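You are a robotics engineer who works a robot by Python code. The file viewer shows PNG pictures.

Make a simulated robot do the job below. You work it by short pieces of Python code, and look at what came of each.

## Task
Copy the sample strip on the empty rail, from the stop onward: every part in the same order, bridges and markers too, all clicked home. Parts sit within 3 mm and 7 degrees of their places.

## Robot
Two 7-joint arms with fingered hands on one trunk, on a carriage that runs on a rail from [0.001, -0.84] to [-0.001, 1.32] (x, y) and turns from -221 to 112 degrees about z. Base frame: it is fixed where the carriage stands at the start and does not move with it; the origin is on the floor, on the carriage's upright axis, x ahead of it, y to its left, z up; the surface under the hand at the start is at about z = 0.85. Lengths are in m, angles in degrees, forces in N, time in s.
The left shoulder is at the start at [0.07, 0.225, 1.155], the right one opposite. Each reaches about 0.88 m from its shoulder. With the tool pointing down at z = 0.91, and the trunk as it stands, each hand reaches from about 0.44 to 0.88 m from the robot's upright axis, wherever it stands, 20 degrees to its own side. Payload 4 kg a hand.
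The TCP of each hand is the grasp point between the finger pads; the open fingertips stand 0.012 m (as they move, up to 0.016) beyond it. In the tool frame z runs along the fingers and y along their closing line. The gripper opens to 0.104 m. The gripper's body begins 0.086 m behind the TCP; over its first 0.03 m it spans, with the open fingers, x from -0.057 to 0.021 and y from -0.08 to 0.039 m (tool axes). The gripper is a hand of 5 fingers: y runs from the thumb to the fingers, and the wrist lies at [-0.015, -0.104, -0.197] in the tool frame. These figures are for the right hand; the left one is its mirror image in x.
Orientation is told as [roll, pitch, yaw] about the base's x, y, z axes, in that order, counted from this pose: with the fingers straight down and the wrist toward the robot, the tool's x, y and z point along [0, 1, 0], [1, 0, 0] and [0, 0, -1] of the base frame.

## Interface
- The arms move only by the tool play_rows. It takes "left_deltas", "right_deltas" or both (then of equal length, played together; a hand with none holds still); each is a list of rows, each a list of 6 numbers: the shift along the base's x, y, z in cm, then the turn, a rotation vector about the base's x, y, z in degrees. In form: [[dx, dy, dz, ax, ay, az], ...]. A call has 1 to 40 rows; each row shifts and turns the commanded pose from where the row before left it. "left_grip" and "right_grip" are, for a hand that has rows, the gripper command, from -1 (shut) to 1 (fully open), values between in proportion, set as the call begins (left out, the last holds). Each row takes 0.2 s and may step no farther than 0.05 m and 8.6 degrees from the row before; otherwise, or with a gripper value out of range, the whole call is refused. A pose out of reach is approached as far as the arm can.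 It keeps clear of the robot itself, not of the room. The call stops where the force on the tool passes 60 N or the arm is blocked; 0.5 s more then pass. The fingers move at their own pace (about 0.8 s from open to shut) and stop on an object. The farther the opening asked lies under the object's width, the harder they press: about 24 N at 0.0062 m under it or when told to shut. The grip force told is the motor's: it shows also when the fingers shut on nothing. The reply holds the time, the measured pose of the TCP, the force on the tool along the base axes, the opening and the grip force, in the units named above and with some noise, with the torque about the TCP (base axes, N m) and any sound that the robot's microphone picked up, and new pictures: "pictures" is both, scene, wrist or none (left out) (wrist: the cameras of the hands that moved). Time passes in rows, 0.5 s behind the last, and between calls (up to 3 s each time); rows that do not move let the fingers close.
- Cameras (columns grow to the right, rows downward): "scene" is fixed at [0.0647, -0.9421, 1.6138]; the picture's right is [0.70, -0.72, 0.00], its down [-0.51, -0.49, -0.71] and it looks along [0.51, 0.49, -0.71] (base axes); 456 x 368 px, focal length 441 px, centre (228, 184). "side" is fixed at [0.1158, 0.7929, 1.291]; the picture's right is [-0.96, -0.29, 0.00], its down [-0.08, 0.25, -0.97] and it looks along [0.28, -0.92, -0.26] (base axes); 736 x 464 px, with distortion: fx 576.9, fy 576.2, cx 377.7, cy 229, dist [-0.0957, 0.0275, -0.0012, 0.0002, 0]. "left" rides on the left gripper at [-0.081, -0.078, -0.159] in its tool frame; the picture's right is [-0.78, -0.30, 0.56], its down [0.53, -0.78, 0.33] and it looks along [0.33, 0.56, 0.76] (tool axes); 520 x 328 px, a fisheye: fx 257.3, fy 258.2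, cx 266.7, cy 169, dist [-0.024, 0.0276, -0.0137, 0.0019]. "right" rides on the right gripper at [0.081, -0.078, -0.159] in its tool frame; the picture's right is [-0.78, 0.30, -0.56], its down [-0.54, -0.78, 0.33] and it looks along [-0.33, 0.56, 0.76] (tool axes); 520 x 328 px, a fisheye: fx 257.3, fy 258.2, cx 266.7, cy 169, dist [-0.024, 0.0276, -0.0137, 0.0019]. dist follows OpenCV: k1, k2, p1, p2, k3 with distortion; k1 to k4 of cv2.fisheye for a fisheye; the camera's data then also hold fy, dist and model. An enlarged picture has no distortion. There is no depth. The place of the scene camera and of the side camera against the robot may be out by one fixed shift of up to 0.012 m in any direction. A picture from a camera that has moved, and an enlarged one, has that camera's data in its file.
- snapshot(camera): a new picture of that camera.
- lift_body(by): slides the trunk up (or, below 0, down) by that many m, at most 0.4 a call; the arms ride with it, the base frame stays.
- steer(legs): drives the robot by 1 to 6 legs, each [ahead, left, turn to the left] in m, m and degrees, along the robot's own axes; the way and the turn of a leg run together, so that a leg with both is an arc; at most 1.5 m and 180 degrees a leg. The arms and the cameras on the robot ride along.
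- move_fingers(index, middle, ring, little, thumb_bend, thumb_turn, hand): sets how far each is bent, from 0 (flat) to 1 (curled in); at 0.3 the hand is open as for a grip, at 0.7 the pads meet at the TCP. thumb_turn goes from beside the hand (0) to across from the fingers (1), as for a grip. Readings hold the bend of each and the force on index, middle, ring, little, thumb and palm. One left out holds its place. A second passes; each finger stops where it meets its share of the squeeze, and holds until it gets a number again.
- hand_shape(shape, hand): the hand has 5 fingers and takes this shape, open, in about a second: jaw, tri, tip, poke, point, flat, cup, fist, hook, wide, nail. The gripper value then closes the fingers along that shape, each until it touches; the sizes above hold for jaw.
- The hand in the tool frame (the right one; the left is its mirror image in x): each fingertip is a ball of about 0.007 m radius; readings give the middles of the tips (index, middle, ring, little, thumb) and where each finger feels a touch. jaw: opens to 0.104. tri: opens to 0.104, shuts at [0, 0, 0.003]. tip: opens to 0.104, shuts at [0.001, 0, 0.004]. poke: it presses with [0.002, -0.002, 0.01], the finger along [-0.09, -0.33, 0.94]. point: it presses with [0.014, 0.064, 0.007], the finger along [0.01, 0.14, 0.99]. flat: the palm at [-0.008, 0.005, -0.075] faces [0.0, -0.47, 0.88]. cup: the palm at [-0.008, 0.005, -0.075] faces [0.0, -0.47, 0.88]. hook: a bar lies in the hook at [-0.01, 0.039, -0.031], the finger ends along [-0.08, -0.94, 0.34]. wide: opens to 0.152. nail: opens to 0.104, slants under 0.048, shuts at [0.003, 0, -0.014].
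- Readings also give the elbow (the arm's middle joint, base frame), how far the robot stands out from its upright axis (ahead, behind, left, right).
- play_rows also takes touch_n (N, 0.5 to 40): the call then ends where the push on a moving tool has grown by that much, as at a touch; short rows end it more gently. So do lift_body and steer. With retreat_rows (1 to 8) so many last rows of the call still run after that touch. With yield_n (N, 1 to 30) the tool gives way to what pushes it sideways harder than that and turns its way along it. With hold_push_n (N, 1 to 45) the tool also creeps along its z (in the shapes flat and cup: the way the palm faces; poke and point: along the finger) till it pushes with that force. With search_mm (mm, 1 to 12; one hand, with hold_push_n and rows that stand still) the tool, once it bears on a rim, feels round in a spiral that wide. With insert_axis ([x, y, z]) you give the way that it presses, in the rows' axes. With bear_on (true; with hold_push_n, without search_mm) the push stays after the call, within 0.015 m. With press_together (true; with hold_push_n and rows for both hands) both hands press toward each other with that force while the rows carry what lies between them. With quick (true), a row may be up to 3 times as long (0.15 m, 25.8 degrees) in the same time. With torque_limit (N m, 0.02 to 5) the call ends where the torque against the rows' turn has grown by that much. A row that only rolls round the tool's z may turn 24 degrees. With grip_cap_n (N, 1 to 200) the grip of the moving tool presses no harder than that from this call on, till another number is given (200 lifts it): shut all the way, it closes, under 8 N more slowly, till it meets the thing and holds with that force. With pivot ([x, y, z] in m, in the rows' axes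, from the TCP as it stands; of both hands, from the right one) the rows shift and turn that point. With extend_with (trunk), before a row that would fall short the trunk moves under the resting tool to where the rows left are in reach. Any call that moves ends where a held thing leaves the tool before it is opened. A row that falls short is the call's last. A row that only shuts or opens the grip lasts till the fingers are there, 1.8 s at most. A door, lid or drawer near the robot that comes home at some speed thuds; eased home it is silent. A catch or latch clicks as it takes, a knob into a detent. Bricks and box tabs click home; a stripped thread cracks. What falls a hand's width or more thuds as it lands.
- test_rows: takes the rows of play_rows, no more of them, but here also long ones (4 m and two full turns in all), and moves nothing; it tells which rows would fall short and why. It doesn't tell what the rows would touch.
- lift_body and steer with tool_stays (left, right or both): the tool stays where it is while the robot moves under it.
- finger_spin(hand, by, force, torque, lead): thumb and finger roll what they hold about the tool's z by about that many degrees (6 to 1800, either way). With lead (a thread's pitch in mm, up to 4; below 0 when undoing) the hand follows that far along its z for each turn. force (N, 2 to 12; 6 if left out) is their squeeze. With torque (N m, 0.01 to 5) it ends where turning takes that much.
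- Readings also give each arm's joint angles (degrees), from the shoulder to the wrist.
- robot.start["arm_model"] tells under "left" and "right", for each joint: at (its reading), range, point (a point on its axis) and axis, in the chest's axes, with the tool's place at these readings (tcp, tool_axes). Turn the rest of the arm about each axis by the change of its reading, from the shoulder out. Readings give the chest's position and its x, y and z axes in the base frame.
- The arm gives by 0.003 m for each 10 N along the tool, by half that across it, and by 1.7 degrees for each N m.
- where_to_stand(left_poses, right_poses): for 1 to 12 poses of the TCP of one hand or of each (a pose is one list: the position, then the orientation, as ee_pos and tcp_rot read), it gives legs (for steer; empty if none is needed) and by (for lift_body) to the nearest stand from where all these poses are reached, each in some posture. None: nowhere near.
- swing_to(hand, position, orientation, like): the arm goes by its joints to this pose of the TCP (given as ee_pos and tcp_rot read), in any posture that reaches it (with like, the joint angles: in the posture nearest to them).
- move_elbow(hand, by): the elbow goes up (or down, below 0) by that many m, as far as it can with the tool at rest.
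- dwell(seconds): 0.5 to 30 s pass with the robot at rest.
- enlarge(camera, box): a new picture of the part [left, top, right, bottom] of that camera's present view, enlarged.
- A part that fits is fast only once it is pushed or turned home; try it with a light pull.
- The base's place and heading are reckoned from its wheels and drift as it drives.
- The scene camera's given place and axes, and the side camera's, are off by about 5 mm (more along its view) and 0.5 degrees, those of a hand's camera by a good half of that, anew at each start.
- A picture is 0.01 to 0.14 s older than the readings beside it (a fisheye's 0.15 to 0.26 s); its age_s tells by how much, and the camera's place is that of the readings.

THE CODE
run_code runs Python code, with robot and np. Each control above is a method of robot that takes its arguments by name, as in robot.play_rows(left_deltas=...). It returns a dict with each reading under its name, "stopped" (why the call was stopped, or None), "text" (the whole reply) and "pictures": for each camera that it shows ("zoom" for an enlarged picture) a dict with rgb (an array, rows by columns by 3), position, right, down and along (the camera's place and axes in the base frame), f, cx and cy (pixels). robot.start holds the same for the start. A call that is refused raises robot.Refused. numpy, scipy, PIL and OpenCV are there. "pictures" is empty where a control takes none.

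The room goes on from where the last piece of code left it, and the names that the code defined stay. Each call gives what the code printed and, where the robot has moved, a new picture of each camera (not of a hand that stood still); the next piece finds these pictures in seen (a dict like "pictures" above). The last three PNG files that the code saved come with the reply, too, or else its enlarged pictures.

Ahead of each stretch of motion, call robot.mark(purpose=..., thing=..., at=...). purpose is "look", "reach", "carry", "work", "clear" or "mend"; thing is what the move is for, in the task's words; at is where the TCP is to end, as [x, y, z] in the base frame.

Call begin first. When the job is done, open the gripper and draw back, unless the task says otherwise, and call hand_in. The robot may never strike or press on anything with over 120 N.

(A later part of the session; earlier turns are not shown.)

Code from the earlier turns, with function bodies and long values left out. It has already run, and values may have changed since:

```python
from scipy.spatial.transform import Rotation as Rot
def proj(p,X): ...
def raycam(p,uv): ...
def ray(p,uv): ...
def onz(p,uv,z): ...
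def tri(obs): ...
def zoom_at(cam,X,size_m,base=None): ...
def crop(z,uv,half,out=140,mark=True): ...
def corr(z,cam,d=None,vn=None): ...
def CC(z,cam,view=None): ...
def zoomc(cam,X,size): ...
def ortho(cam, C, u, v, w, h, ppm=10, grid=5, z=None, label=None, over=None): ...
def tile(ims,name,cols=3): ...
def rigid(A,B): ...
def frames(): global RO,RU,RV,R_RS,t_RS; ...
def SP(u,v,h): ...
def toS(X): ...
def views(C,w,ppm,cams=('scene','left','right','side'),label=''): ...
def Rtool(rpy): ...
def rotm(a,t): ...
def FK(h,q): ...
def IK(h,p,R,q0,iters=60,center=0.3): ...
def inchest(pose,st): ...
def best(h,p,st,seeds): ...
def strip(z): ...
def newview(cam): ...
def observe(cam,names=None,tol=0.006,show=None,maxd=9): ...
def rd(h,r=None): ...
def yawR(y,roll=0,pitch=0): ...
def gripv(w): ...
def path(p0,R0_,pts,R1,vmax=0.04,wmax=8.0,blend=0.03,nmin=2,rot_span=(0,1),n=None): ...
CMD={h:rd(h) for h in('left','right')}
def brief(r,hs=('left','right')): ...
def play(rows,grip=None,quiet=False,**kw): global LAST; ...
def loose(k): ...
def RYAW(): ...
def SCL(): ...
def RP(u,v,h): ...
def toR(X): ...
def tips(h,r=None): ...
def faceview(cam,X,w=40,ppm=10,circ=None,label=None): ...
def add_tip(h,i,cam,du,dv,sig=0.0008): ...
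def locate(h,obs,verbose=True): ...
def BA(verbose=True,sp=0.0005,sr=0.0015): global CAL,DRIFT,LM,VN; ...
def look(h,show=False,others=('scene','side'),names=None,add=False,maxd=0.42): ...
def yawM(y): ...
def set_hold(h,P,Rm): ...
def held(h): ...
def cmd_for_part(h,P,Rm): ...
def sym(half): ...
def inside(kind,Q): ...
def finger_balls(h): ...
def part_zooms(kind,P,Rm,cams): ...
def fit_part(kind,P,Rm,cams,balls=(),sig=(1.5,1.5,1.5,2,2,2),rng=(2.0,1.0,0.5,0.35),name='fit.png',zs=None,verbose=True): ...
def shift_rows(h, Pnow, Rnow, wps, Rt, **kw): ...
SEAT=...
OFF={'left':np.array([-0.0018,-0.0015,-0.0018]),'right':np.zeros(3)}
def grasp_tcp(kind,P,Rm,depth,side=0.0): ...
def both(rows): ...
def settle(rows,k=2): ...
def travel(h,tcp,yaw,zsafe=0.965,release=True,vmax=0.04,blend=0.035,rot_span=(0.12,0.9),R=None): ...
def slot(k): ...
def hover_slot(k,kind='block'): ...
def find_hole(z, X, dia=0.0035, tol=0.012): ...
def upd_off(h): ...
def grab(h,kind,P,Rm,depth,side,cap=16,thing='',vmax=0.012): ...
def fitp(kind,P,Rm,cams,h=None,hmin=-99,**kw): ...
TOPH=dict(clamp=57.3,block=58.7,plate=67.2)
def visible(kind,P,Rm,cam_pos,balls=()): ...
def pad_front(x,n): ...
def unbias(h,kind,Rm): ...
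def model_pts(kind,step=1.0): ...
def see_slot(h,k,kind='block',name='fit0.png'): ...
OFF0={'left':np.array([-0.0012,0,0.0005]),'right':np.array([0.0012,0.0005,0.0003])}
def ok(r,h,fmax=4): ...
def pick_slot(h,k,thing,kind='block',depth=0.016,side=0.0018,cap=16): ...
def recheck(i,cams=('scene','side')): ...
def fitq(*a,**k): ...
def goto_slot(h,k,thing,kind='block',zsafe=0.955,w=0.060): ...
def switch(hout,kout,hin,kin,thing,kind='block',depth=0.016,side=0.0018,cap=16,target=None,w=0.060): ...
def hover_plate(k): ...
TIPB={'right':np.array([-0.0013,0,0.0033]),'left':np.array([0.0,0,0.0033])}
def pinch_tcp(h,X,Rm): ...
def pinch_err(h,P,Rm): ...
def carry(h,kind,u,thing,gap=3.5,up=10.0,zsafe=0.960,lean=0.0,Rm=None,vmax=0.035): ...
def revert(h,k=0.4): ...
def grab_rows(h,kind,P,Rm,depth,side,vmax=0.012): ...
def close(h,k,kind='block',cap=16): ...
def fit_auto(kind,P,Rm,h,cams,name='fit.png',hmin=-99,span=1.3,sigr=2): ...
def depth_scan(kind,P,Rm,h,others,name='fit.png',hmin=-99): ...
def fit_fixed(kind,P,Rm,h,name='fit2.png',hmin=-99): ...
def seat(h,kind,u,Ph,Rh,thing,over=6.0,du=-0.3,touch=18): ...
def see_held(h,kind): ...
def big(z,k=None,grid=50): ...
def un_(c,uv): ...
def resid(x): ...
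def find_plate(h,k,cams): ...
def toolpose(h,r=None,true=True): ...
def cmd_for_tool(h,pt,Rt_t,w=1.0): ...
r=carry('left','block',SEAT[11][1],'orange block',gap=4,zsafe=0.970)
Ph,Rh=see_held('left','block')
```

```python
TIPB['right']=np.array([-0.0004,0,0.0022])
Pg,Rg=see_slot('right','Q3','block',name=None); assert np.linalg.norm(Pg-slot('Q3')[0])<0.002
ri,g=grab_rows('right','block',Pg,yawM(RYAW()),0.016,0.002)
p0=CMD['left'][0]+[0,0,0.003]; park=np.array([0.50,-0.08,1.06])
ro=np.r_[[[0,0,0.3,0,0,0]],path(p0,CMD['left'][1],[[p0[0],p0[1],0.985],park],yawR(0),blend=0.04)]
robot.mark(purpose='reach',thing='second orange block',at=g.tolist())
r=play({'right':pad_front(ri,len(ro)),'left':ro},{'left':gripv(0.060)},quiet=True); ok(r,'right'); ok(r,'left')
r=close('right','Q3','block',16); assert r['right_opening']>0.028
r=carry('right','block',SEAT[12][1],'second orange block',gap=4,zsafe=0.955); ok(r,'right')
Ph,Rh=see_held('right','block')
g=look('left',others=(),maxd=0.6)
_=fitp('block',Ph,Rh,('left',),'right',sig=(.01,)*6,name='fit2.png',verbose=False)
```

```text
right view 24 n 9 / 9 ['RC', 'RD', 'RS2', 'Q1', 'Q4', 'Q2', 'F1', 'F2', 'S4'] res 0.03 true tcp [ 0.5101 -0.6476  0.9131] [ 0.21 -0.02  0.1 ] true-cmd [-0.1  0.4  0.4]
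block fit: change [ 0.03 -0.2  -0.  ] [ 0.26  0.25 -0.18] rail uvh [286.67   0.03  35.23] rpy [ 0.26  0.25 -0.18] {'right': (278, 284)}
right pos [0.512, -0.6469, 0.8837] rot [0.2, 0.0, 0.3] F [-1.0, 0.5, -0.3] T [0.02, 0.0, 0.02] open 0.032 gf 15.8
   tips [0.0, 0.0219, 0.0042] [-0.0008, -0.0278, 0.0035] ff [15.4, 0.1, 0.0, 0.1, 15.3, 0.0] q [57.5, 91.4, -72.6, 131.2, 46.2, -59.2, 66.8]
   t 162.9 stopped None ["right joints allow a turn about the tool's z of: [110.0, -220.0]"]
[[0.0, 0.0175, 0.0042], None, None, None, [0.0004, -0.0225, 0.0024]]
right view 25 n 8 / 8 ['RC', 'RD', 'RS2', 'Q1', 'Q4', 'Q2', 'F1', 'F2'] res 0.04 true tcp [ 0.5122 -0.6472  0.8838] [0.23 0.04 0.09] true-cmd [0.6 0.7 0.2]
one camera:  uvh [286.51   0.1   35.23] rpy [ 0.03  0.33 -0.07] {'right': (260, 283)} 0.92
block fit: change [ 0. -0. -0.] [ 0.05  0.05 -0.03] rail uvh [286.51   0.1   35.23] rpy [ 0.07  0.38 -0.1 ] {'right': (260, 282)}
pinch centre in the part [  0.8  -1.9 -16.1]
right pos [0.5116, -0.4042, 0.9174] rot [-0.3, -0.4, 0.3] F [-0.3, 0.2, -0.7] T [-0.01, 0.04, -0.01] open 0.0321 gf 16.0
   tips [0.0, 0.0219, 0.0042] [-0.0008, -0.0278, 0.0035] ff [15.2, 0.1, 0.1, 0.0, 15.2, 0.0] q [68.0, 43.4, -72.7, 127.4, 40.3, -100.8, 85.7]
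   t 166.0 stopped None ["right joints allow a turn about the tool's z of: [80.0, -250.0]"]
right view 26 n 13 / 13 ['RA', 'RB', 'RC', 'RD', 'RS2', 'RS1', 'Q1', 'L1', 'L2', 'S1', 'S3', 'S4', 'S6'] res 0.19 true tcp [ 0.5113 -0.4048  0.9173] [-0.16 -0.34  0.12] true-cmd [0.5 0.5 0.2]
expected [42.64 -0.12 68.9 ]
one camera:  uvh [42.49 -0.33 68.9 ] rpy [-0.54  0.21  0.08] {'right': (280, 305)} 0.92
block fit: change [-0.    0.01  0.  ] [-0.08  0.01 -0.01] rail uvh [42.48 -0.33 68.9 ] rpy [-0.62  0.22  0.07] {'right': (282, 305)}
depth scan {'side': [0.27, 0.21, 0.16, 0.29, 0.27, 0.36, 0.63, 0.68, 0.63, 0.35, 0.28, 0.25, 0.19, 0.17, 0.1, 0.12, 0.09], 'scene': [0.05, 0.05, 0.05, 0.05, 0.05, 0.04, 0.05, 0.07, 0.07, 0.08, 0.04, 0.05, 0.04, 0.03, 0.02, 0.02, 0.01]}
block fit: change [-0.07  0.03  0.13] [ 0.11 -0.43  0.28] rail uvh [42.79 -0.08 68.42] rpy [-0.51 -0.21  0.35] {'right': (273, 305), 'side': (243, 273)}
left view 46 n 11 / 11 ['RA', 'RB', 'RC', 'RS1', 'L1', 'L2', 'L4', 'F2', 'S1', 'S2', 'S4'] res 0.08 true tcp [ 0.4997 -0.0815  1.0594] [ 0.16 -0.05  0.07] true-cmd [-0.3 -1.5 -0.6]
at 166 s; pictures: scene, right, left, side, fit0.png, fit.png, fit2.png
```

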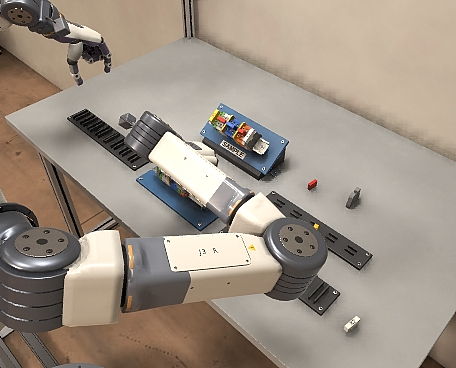

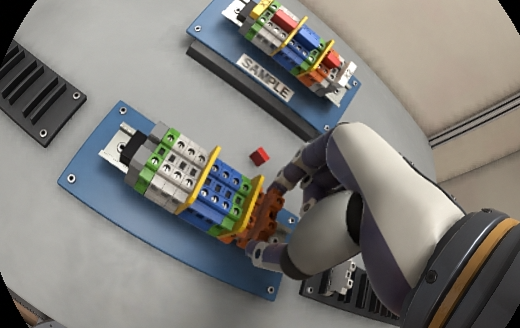

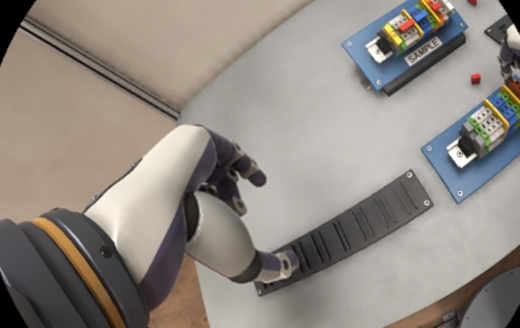

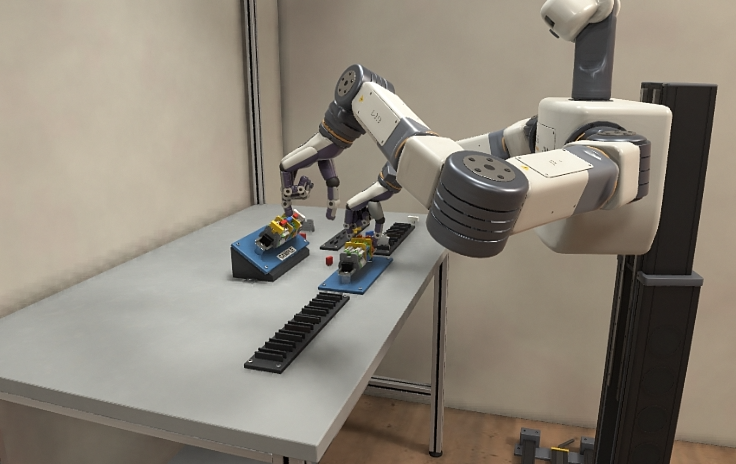

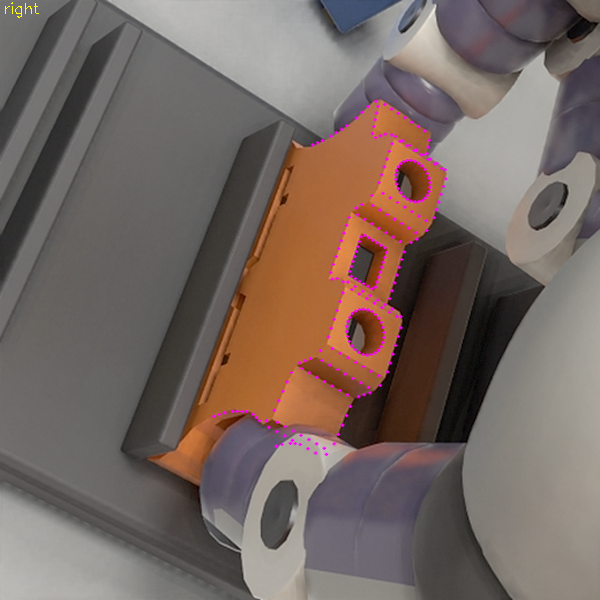

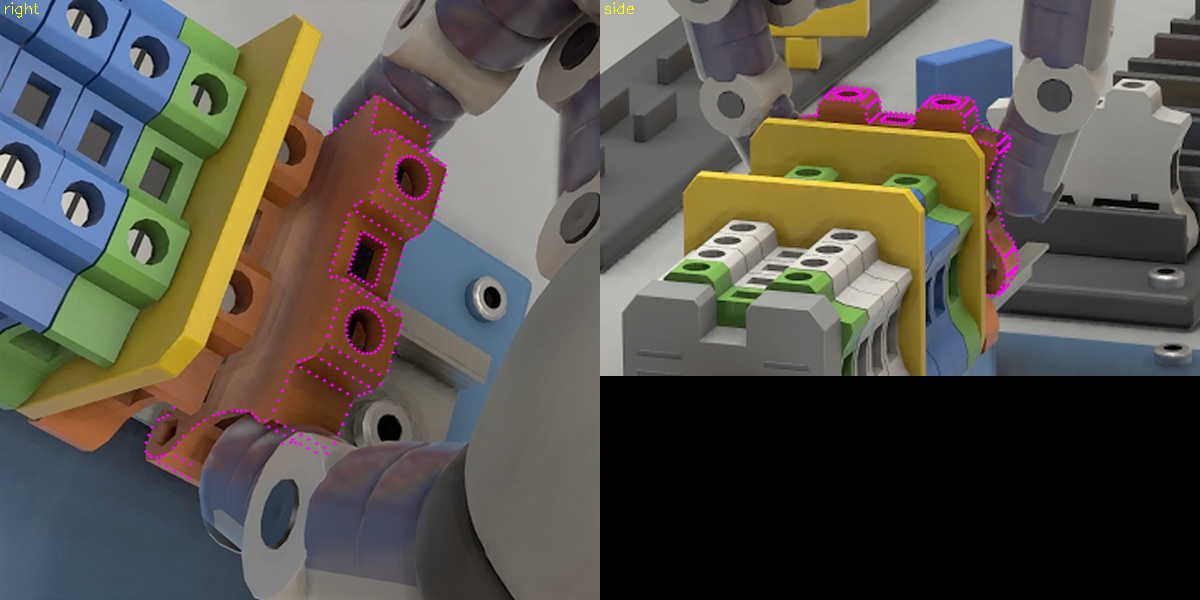

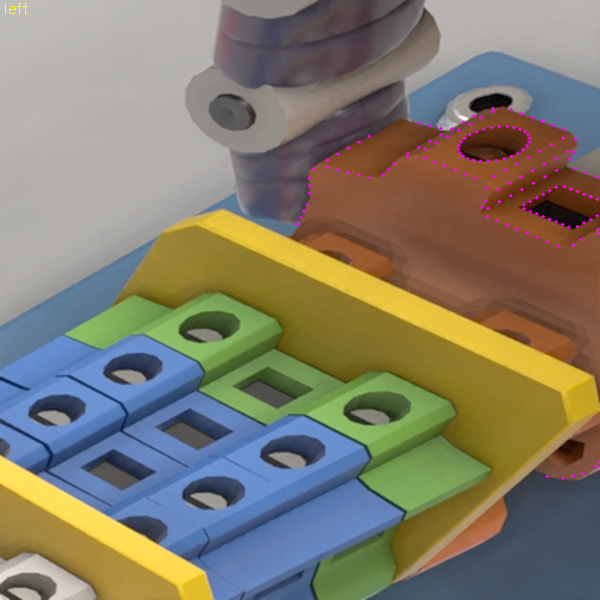

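```python
snap,_=seat('right','block',SEAT[12][1],Ph,Rh,'the second orange block',du=-0.1)
assert snap
OFF0['right']=np.array([0.0004,0.0005,0.0002])
goto_slot('right','Q0','last grey block',zsafe=0.95)
pick_slot('right','Q0','last grey block',side=0.002)
r=carry('right','block',SEAT[13][1],'last grey block',gap=4,zsafe=0.950); ok(r,'right')
Ph,Rh=see_held('right','block')
```

```text
right pos [0.5114, -0.3996, 0.9069] rot [0.4, -0.2, -0.3] F [0.3, -1.3, 9.6] T [-0.01, 0.06, -0.01] open 0.0316 gf 16.2
   tips [0.0, 0.0219, 0.0042] [-0.0016, -0.0267, 0.0025] ff [16.2, 0.0, 0.1, 0.0, 15.9, 0.0] q [66.6, 42.8, -73.3, 126.5, 38.7, -99.9, 86.7]
   t 167.8 stopped None ["right joints allow a turn about the tool's z of: [80.0, -250.0]", 'heard: snap']
right view 27 n 11 / 12 ['RA', 'RB', 'RD', 'RS1', 'Q1', 'L1', 'L2', 'S1', 'S3', 'S4', 'S6'] res 0.25 true tcp [ 0.5115 -0.4003  0.9063] [ 0.49 -0.17 -0.49] true-cmd [0.7 0.4 4.6]
one camera:  uvh [38.69  0.1  58.9 ] rpy [-0.02  0.06 -0.12] {'right': (238, 265)} 0.90
block fit: change [-0.05 -0.02  0.11] [0.72 0.09 0.04] rail uvh [38.72  0.05 59.02] rpy [ 0.7   0.15 -0.08] {'right': (208, 237), 'side': (28, 51)}
SNAP True
right view 28 n 12 / 12 ['RC', 'RD', 'RS2', 'Q1', 'Q4', 'Q2', 'L2', 'F1', 'F2', 'S3', 'S4', 'S6'] res 0.15 true tcp [ 0.5112 -0.5393  0.9121] [ 0.37  0.12 -0.39] true-cmd [ 0.5  0.6 -0.8]
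block fit: change [ 0.03 -0.09 -0.  ] [ 0.17  0.61 -0.27] rail uvh [177.96   0.03  35.23] rpy [ 0.17  0.61 -0.27] {'right': (265, 283)}
right pos [0.5109, -0.5394, 0.8847] rot [-0.4, 0.1, 0.5] F [0.3, 0.6, -0.6] T [0.0, 0.0, -0.01] open 0.0349 gf 15.9
   tips [-0.0001, 0.0227, 0.0034] [-0.0005, -0.0269, 0.0029] ff [15.5, 0.0, 0.0, 0.1, 15.4, 0.1] q [57.8, 70.7, -69.7, 133.6, 39.5, -80.3, 76.9]
   t 173.1 stopped None ["right joints allow a turn about the tool's z of: [90.0, -240.0]"]
[[0.0003, 0.0198, 0.0039], None, None, None, [0.0004, -0.0215, 0.003]]
right view 29 n 9 / 10 ['RC', 'RD', 'RS2', 'Q1', 'Q2', 'F1', 'F2', 'S3', 'S4'] res 0.02 true tcp [ 0.5108 -0.5396  0.8841] [-0.36  0.09  0.32] true-cmd [ 0.2  0.4 -0.7]
one camera:  uvh [177.92  -0.8   35.23] rpy [-0.26  0.67  0.1 ] {'right': (260, 281)} 0.93
block fit: change [-0.01  0.   -0.  ] [-0.08  0.01  0.  ] rail uvh [177.91  -0.81  35.23] rpy [-0.34  0.68  0.1 ] {'right': (261, 281)}
pinch centre in the part [  0.7  -2.2 -15.9]
right pos [0.513, -0.4128, 0.9173] rot [0.3, -0.6, 0.4] F [-0.2, -0.5, -1.0] T [-0.01, 0.03, -0.01] open 0.0346 gf 15.9
   tips [-0.0001, 0.0227, 0.0034] [-0.0005, -0.0269, 0.0029] ff [15.4, 0.0, 0.0, 0.1, 15.3, 0.1] q [66.9, 45.3, -71.5, 128.4, 40.0, -99.7, 84.8]
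   t 175.3 stopped None ["right joints allow a turn about the tool's z of: [80.0, -250.0]"]
right view 30 n 11 / 11 ['RA', 'RB', 'RC', 'RD', 'Q1', 'L1', 'L2', 'S1', 'S3', 'S4', 'S6'] res 0.04 true tcp [ 0.5121 -0.4135  0.9178] [ 0.36 -0.6   0.24] true-cmd [ 0.9  0.5 -0.5]
expected [51.28  0.75 69.11]
one camera:  uvh [51.24  0.94 69.11] rpy [ 0.24  0.32 -0.44] {'right': (264, 305)} 0.87
block fit: change [0. 0. 0.] [-0.03  0.04 -0.04] rail uvh [51.24  0.94 69.12] rpy [ 0.21  0.37 -0.48] {'right': (263, 305)}
depth scan {'side': [0.12, 0.14, 0.13, 0.16, 0.21, 0.17, 0.2, 0.45, 0.6, 0.65, 0.51, 0.32, 0.24, 0.21, 0.16, 0.14, 0.1], 'scene': [0.04, 0.03, 0.04, 0.04, 0.03, 0.03, 0.03, 0.03, 0.03, 0.04, 0.03, 0.03, 0.02, 0.02, 0.02, 0.02, 0.0]}
block fit: change [ 0.16 -0.21 -0.21] [-0.01 -0.4   0.12] rail uvh [51.11  0.77 69.5 ] rpy [ 0.21 -0.04 -0.36] {'right': (266, 305), 'side': (256, 298)}
at 175 s; pictures: scene, right, side, fit_seat.png, fit0.png, fit.png
```

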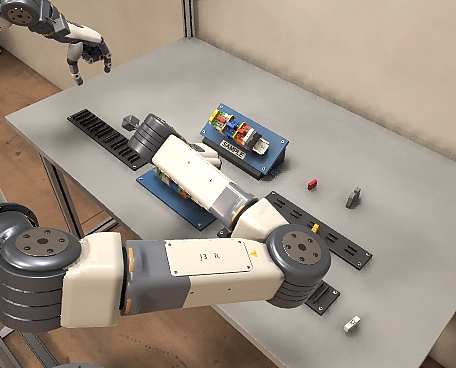

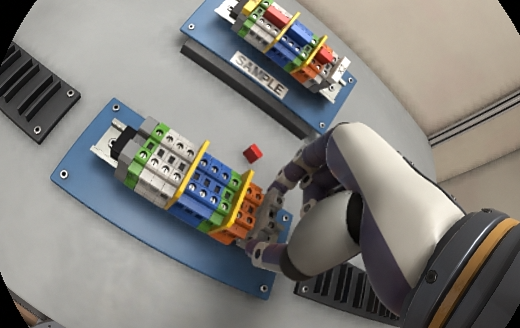

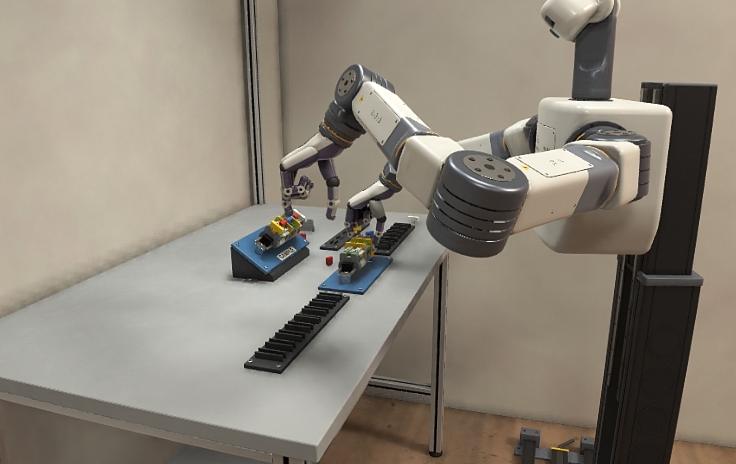

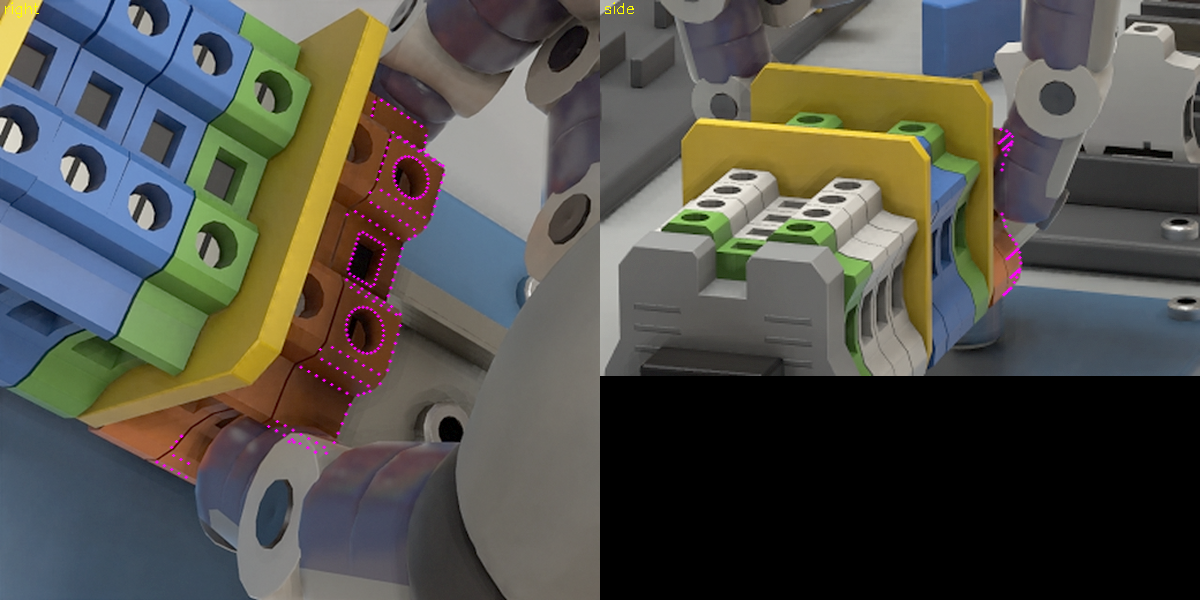

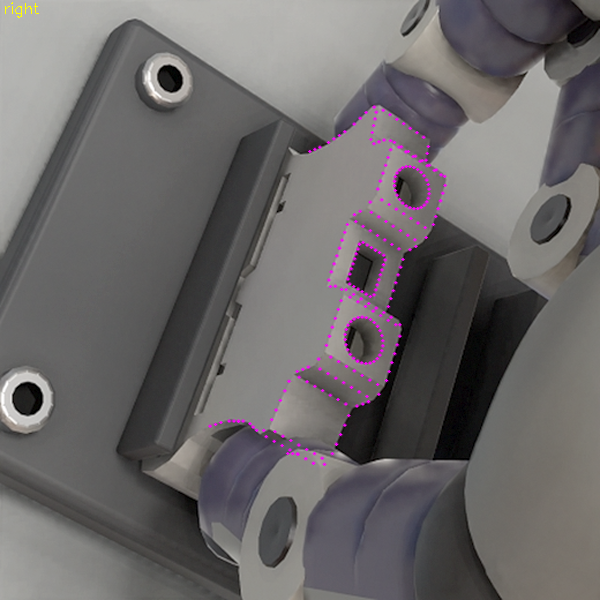

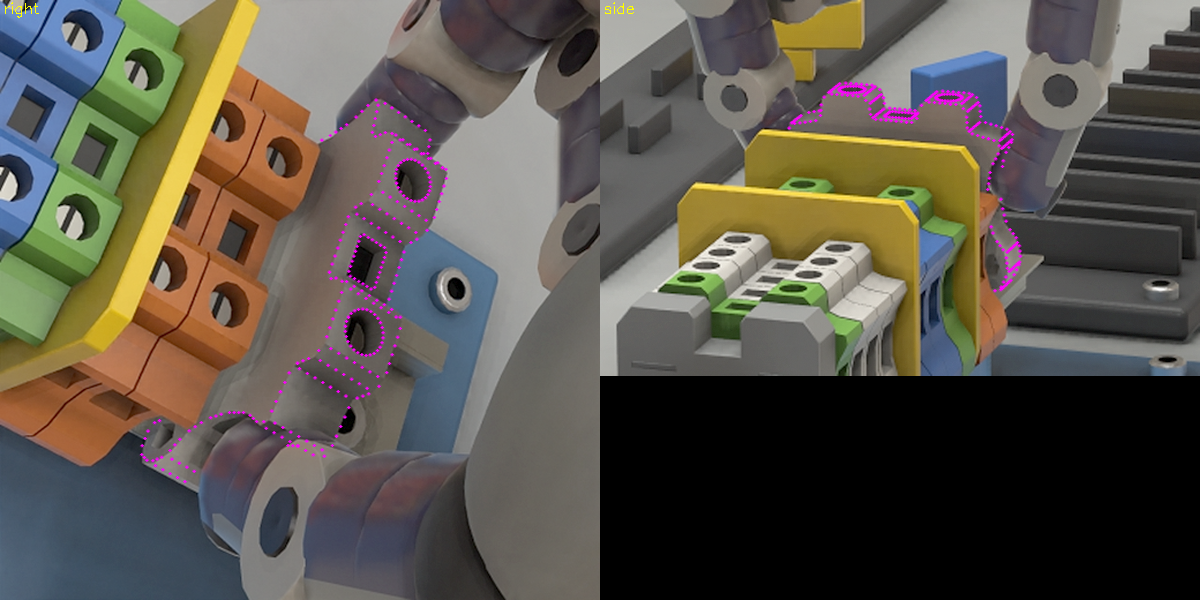

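```python
print(SEAT)
print(TOPH, OFF, OFF0)
print(Ph, toR(Ph))
```

```text
[('clamp', -56.9), ('block', -47.6), ('block', -38.8), ('block', -30.0), ('block', -21.15), ('plate', -15.05), ('block', -8.9), ('block', -0.1), ('block', 8.7), ('block', 17.5), ('plate', 23.6), ('block', 29.7), ('block', 38.5), ('block', 47.3), ('clamp', 56.8)]
{'clamp': 57.3, 'block': 58.9, 'plate': 67.1} {'left': array([-0.0016, -0.0018,  0.0012]), 'right': array([ 0.0005,  0.0006, -0.0008])} {'left': array([-0.001 , -0.002 , -0.0005]), 'right': array([0.0004, 0.0005, 0.0002])}
[ 0.5115 -0.4116  0.9319] [51.112   0.7657 69.5017]
at 175 s; pictures: none, as the robot has not moved
```

```python
snap,out=seat('right','block',SEAT[13][1],Ph,Rh,'the last grey block',du=-0.1)
print(toR(out[0]))
```

```text
right pos [0.5122, -0.4092, 0.9068] rot [-0.3, -0.8, 0.9] F [0.8, -0.1, 9.4] T [0.01, 0.09, 0.04] open 0.0346 gf 16.2
   tips [-0.0001, 0.0227, 0.0034] [-0.0005, -0.0269, 0.0029] ff [17.2, 0.0, 0.0, 0.0, 16.1, 0.0] q [65.7, 44.6, -72.7, 127.9, 37.8, -99.2, 84.8]
   t 177.0 stopped None ["right joints allow a turn about the tool's z of: [80.0, -250.0]", 'heard: snap']
right view 31 n 12 / 12 ['RA', 'RB', 'RC', 'RD', 'RS2', 'Q1', 'L1', 'L2', 'S1', 'S3', 'S4', 'S6'] res 0.03 true tcp [ 0.5112 -0.4099  0.9063] [-0.24 -0.84  0.72] true-cmd [0.8 0.3 4.5]
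one camera:  uvh [47.67  0.08 58.9 ] rpy [0.05 0.23 0.1 ] {'right': (202, 240)} 0.84
block fit: change [0. 0. 0.] [0.05 0.05 0.  ] rail uvh [47.67  0.08 58.9 ] rpy [0.1  0.28 0.1 ] {'right': (200, 238)}
SNAP True
[47.6672  0.0839 58.9006]
at 177 s; pictures: scene, right, side, fit_seat.png
```

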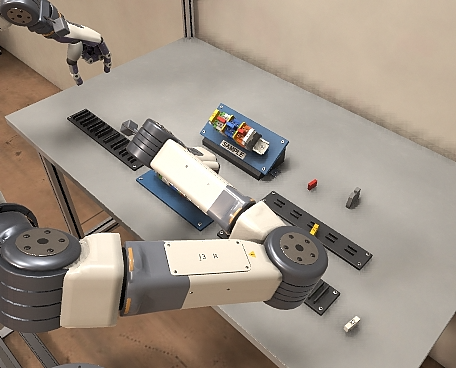

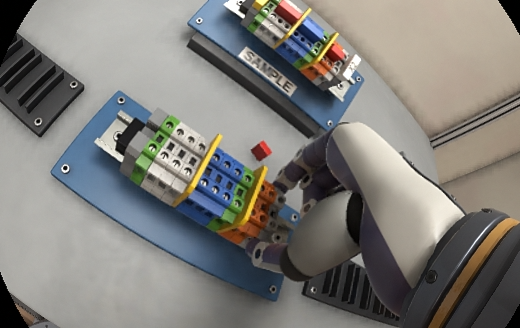

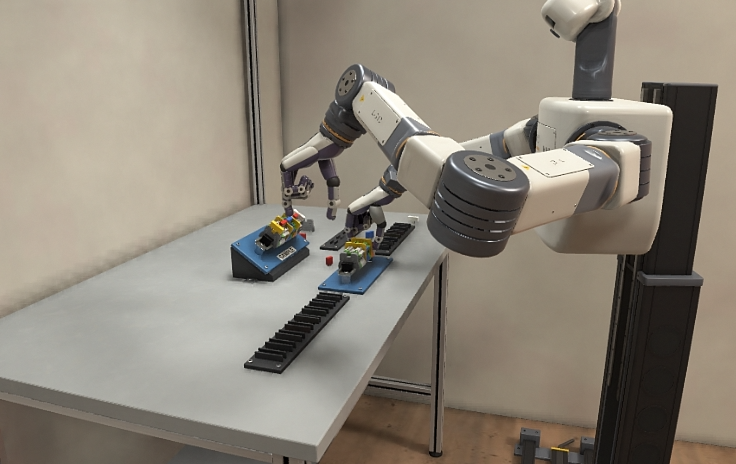

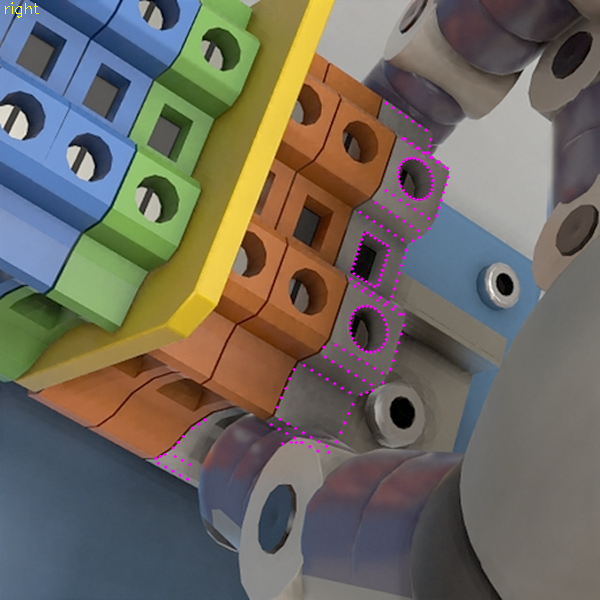

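```python
for c in ('scene','side'): newview(c)
P,y=loose('cB'); print(P,y)
ims=[]
for k in ('cB','r3','r2','b3','X1','X2'):
    Pk,yk=loose(k)
    for c in ('scene','side'):
        try: ims.append(faceview(c,Pk-[0,0,0.012],w=60,ppm=5,label=f'{k} {c}'))
        except Exception as e: ims.append(np.zeros((300,300,3),np.uint8))
tile(ims,'loose.png',cols=4)
PB,RB_=fitp('clamp',P,yawM(y),('scene',),None,sig=(2,2,0.3,0.3,0.3,3),rng=(2,1.2,0.8,0.5),name='fit.png')
```

```text
[ 0.7665 -0.6638  0.8888] 3.9493428599052223
clamp fit: change [ 2.59 -0.67  0.03] [ 0.1  -0.2   0.32] rail uvh [305.96 259.14  26.26] rpy [ 0.1 -0.2  4.1] {'scene': (251, 278)}
at 177 s; pictures: loose.png, fit.png
```

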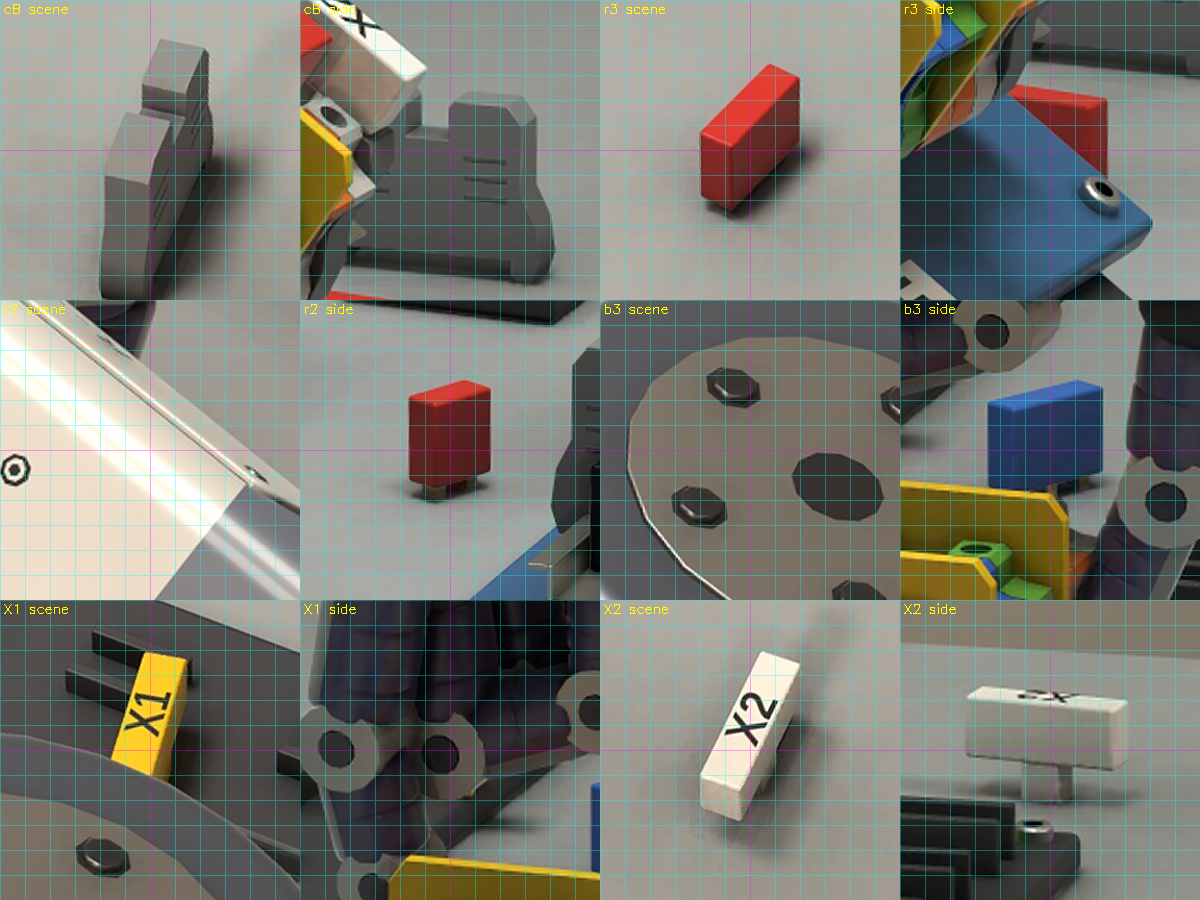

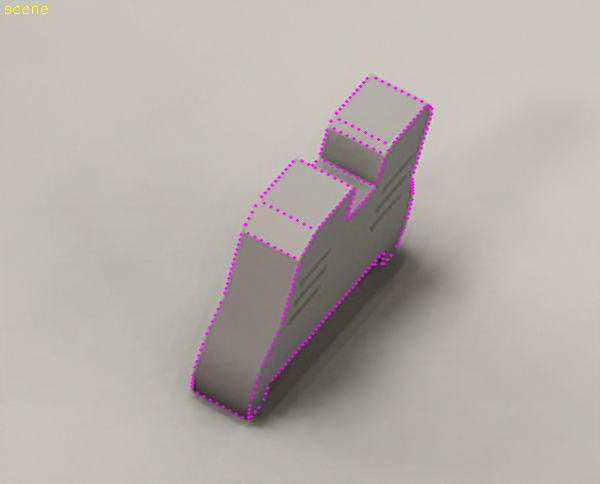

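```python
PB,RB_=fitp('clamp',PB,RB_,('scene','side'),None,sig=(2,2,0.5,0.3,0.3,3),rng=(1.5,1.0,0.6,0.5),name='fit.png')
yB=Rot.from_matrix(RB_).as_euler('xyz',degrees=True)[2]; print(PB,yB)
OFF['right']=OFF0['right'].copy()
RBm=yawM(yB)
g=pinch_tcp('right',PB+RBm@np.array([0,-0.002,-0.010]),RBm)
hov=g+[0,0,0.030]
rows=travel('right',hov,yB,zsafe=0.965)
print(len(rows),CMD['right'][0],hov)
print(robot.test_rows(right_deltas=rows.tolist())['text'])
```

```text
clamp fit: change [ 0.8   0.27 -0.85] [-0.05 -0.02 -0.04] rail uvh [305.63 259.93  25.41] rpy [ 0.05 -0.22  4.06] {'scene': (249, 278), 'side': (182, 289)}
[ 0.7699 -0.664   0.888 ] 4.228023495249977
16 [ 0.5104 -0.4102  0.9018] [ 0.7701 -0.6655  0.9102]
every row is in reach
right fingertips at the last pose, as now bent (base frame): [[0.793, -0.664, 0.906], [0.768, -0.675, 0.968], [0.767, -0.691, 0.975], [0.768, -0.703, 0.981], [0.744, -0.667, 0.907]]
at 177 s; pictures: scene, side, fit.png
```

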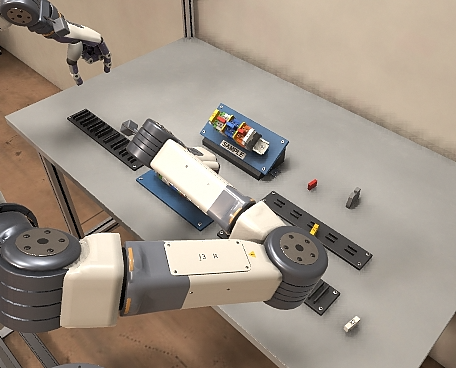

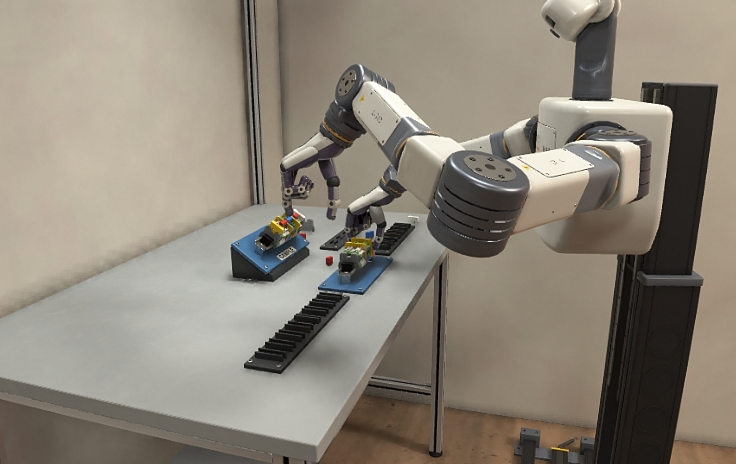

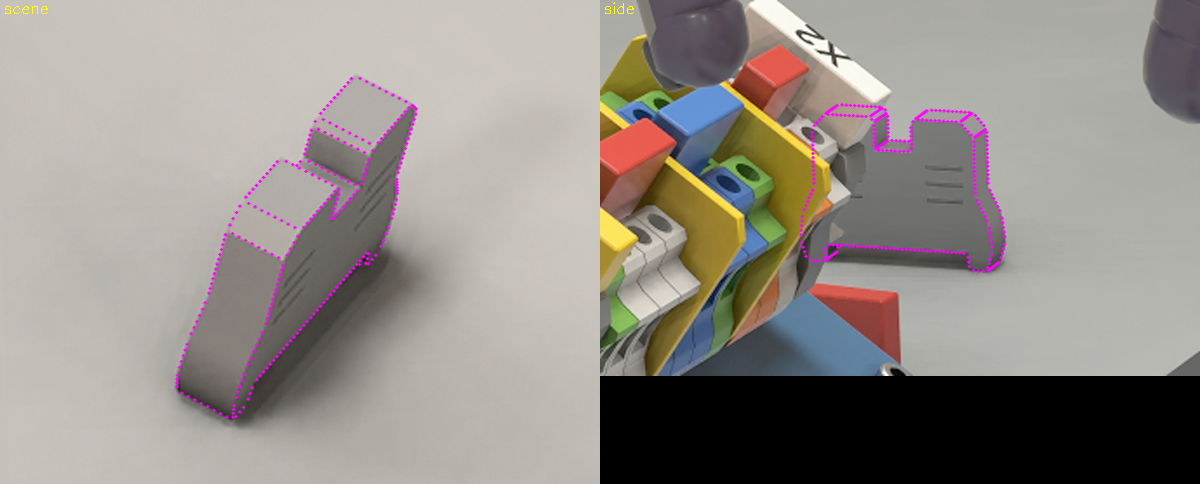

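```python
robot.mark(purpose='reach',thing='the second end clamp',at=g.tolist())
r=play(settle({'right':rows},2),{'right':gripv(0.060)}); ok(r,'right')
look('right')
PB2,RB2=fitp('clamp',PB,RB_,('right','scene','side'),'right',sig=(2,2,0.7,0.3,0.3,3),rng=(1.5,1.0,0.6,0.4),name='fit.png')
print(pinch_err('right',PB2,RB2))
```

```text
right pos [0.7724, -0.6647, 0.9098] rot [0.2, 0.3, 4.1] F [0.9, -1.0, -0.6] T [0.04, 0.03, 0.04] open 0.0596 gf 0.0
   tips [0.0008, 0.037, 0.0036] [-0.0006, -0.0382, 0.0027] ff [0.0, 0.1, 0.1, 0.0, 0.0, 0.1] q [68.9, 56.4, -63.2, 70.4, 62.8, -59.9, 22.8]
   t 180.7 stopped None ["right joints allow a turn about the tool's z of: [100.0, -60.0]"]
right view 32 n 3 / 3 ['F1', 'F2', 'S3'] res 0.03 true tcp [ 0.7716 -0.6643  0.9096] [0.09 0.34 4.01] true-cmd [ 1.9  1.8 -0.4]
clamp fit: change [ 0.15  0.13 -0.  ] [ 0.4   0.68 -0.29] rail uvh [305.49 260.07  25.41] rpy [0.45 0.46 3.77] {'right': (252, 299), 'scene': (4, 245), 'side': (190, 289)}
[ 1.2774 -0.8214 19.4399]
at 181 s; pictures: scene, right, side, fit.png
```

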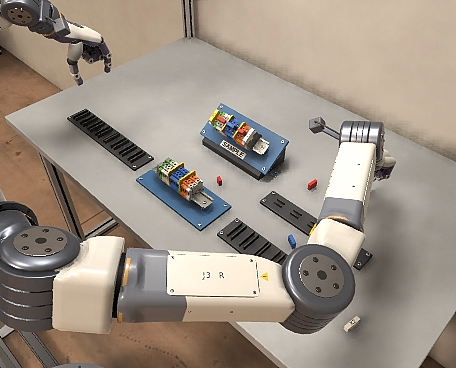

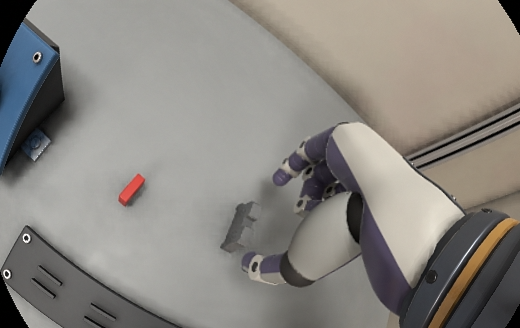

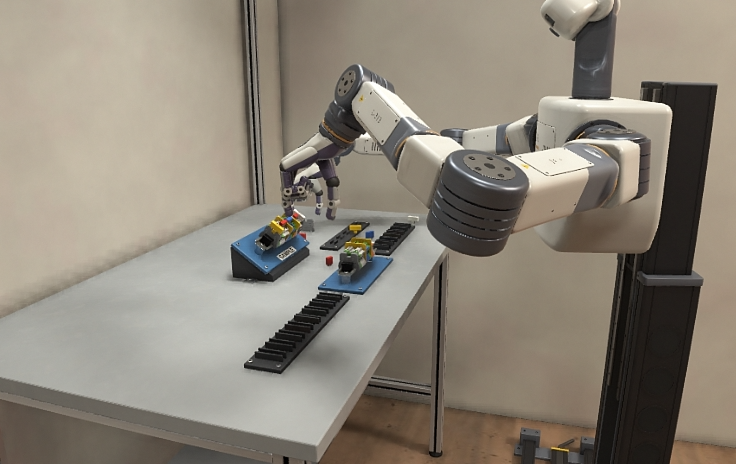

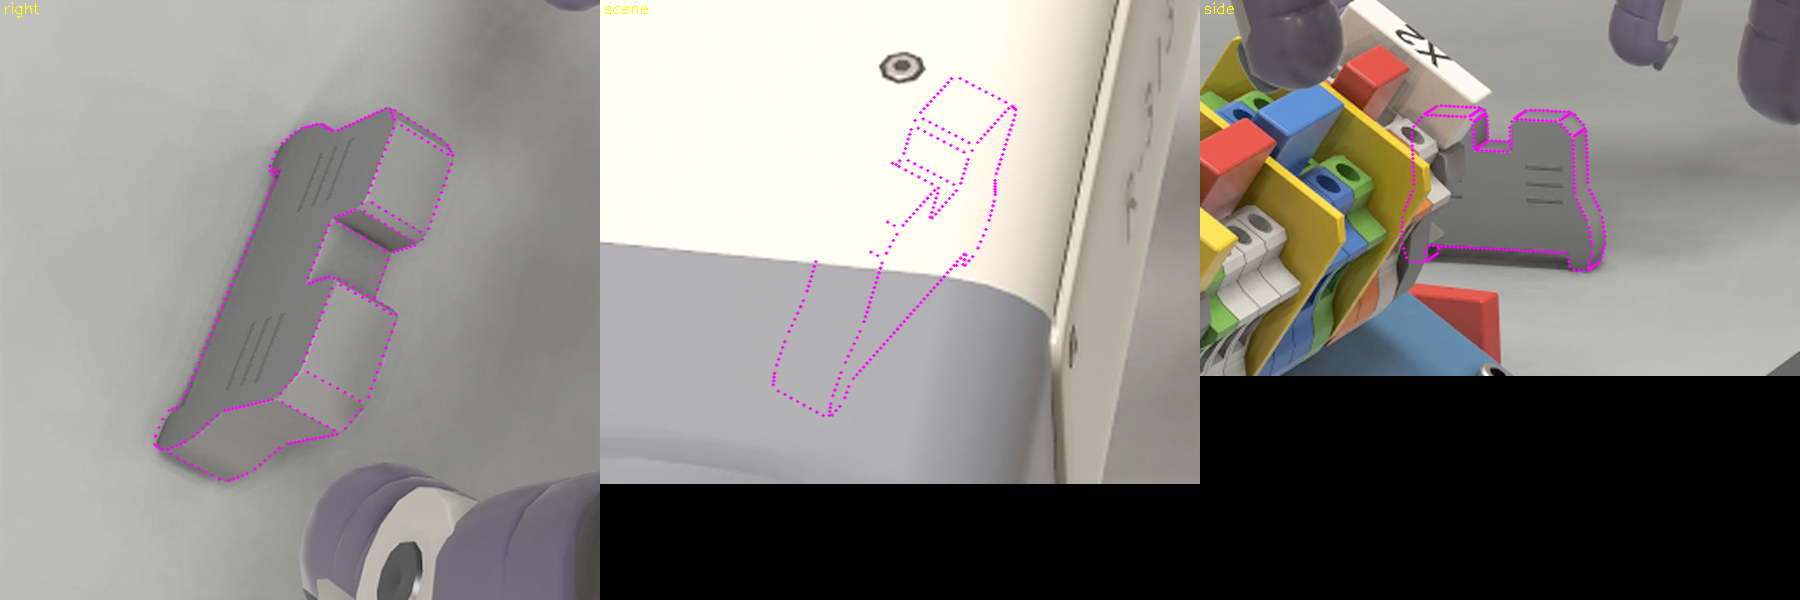

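```python
BR={}
for k,kind,cams in (('r3','bridge3',('right','scene','side')),('r2','bridge2',('scene','side')),('b3','bridge3',('scene','side'))):
    Pk,yk=loose(k)
    BR[k]=fitp(kind,Pk,yawM(yk),cams,None,sig=(2,2,2,0.3,0.3,4),rng=(2.5,1.5,1.0,0.6,0.4),name=f'fit_{k}.png')
    print(k,BR[k][0],Rot.from_matrix(BR[k][1]).as_euler('xyz',degrees=True).round(1))
```

```text
bridge3 fit: change [ 0.72 -0.88 -0.71] [0.77 1.3  0.1 ] rail uvh [209.31 232.2    9.51] rpy [ 0.77  1.29 85.09] {'right': (80, 135), 'scene': (105, 135), 'side': (80, 135)}
r3 [ 0.7421 -0.5683  0.8722] [ 0.8  1.3 85.3]
bridge2 fit: change [ 0.29 -0.13 -0.1 ] [-0.47  0.03 -1.18] rail uvh [40.13 84.93  9.63] rpy [ -0.47   0.03 -24.9 ] {'scene': (89, 108), 'side': (64, 108)}
r2 [ 0.5951 -0.4004  0.8723] [ -0.5   0.  -24.7]
bridge3 fit: change [ 0.67  0.9  -0.68] [-0.91  1.25 -0.52] rail uvh [281.26  61.82   9.54] rpy [ -0.92   1.25 -30.75] {'scene': (130, 135), 'side': (82, 135)}
b3 [ 0.5728 -0.6403  0.8722] [ -0.9   1.2 -30.6]
at 181 s; pictures: fit_r3.png, fit_r2.png, fit_b3.png
```

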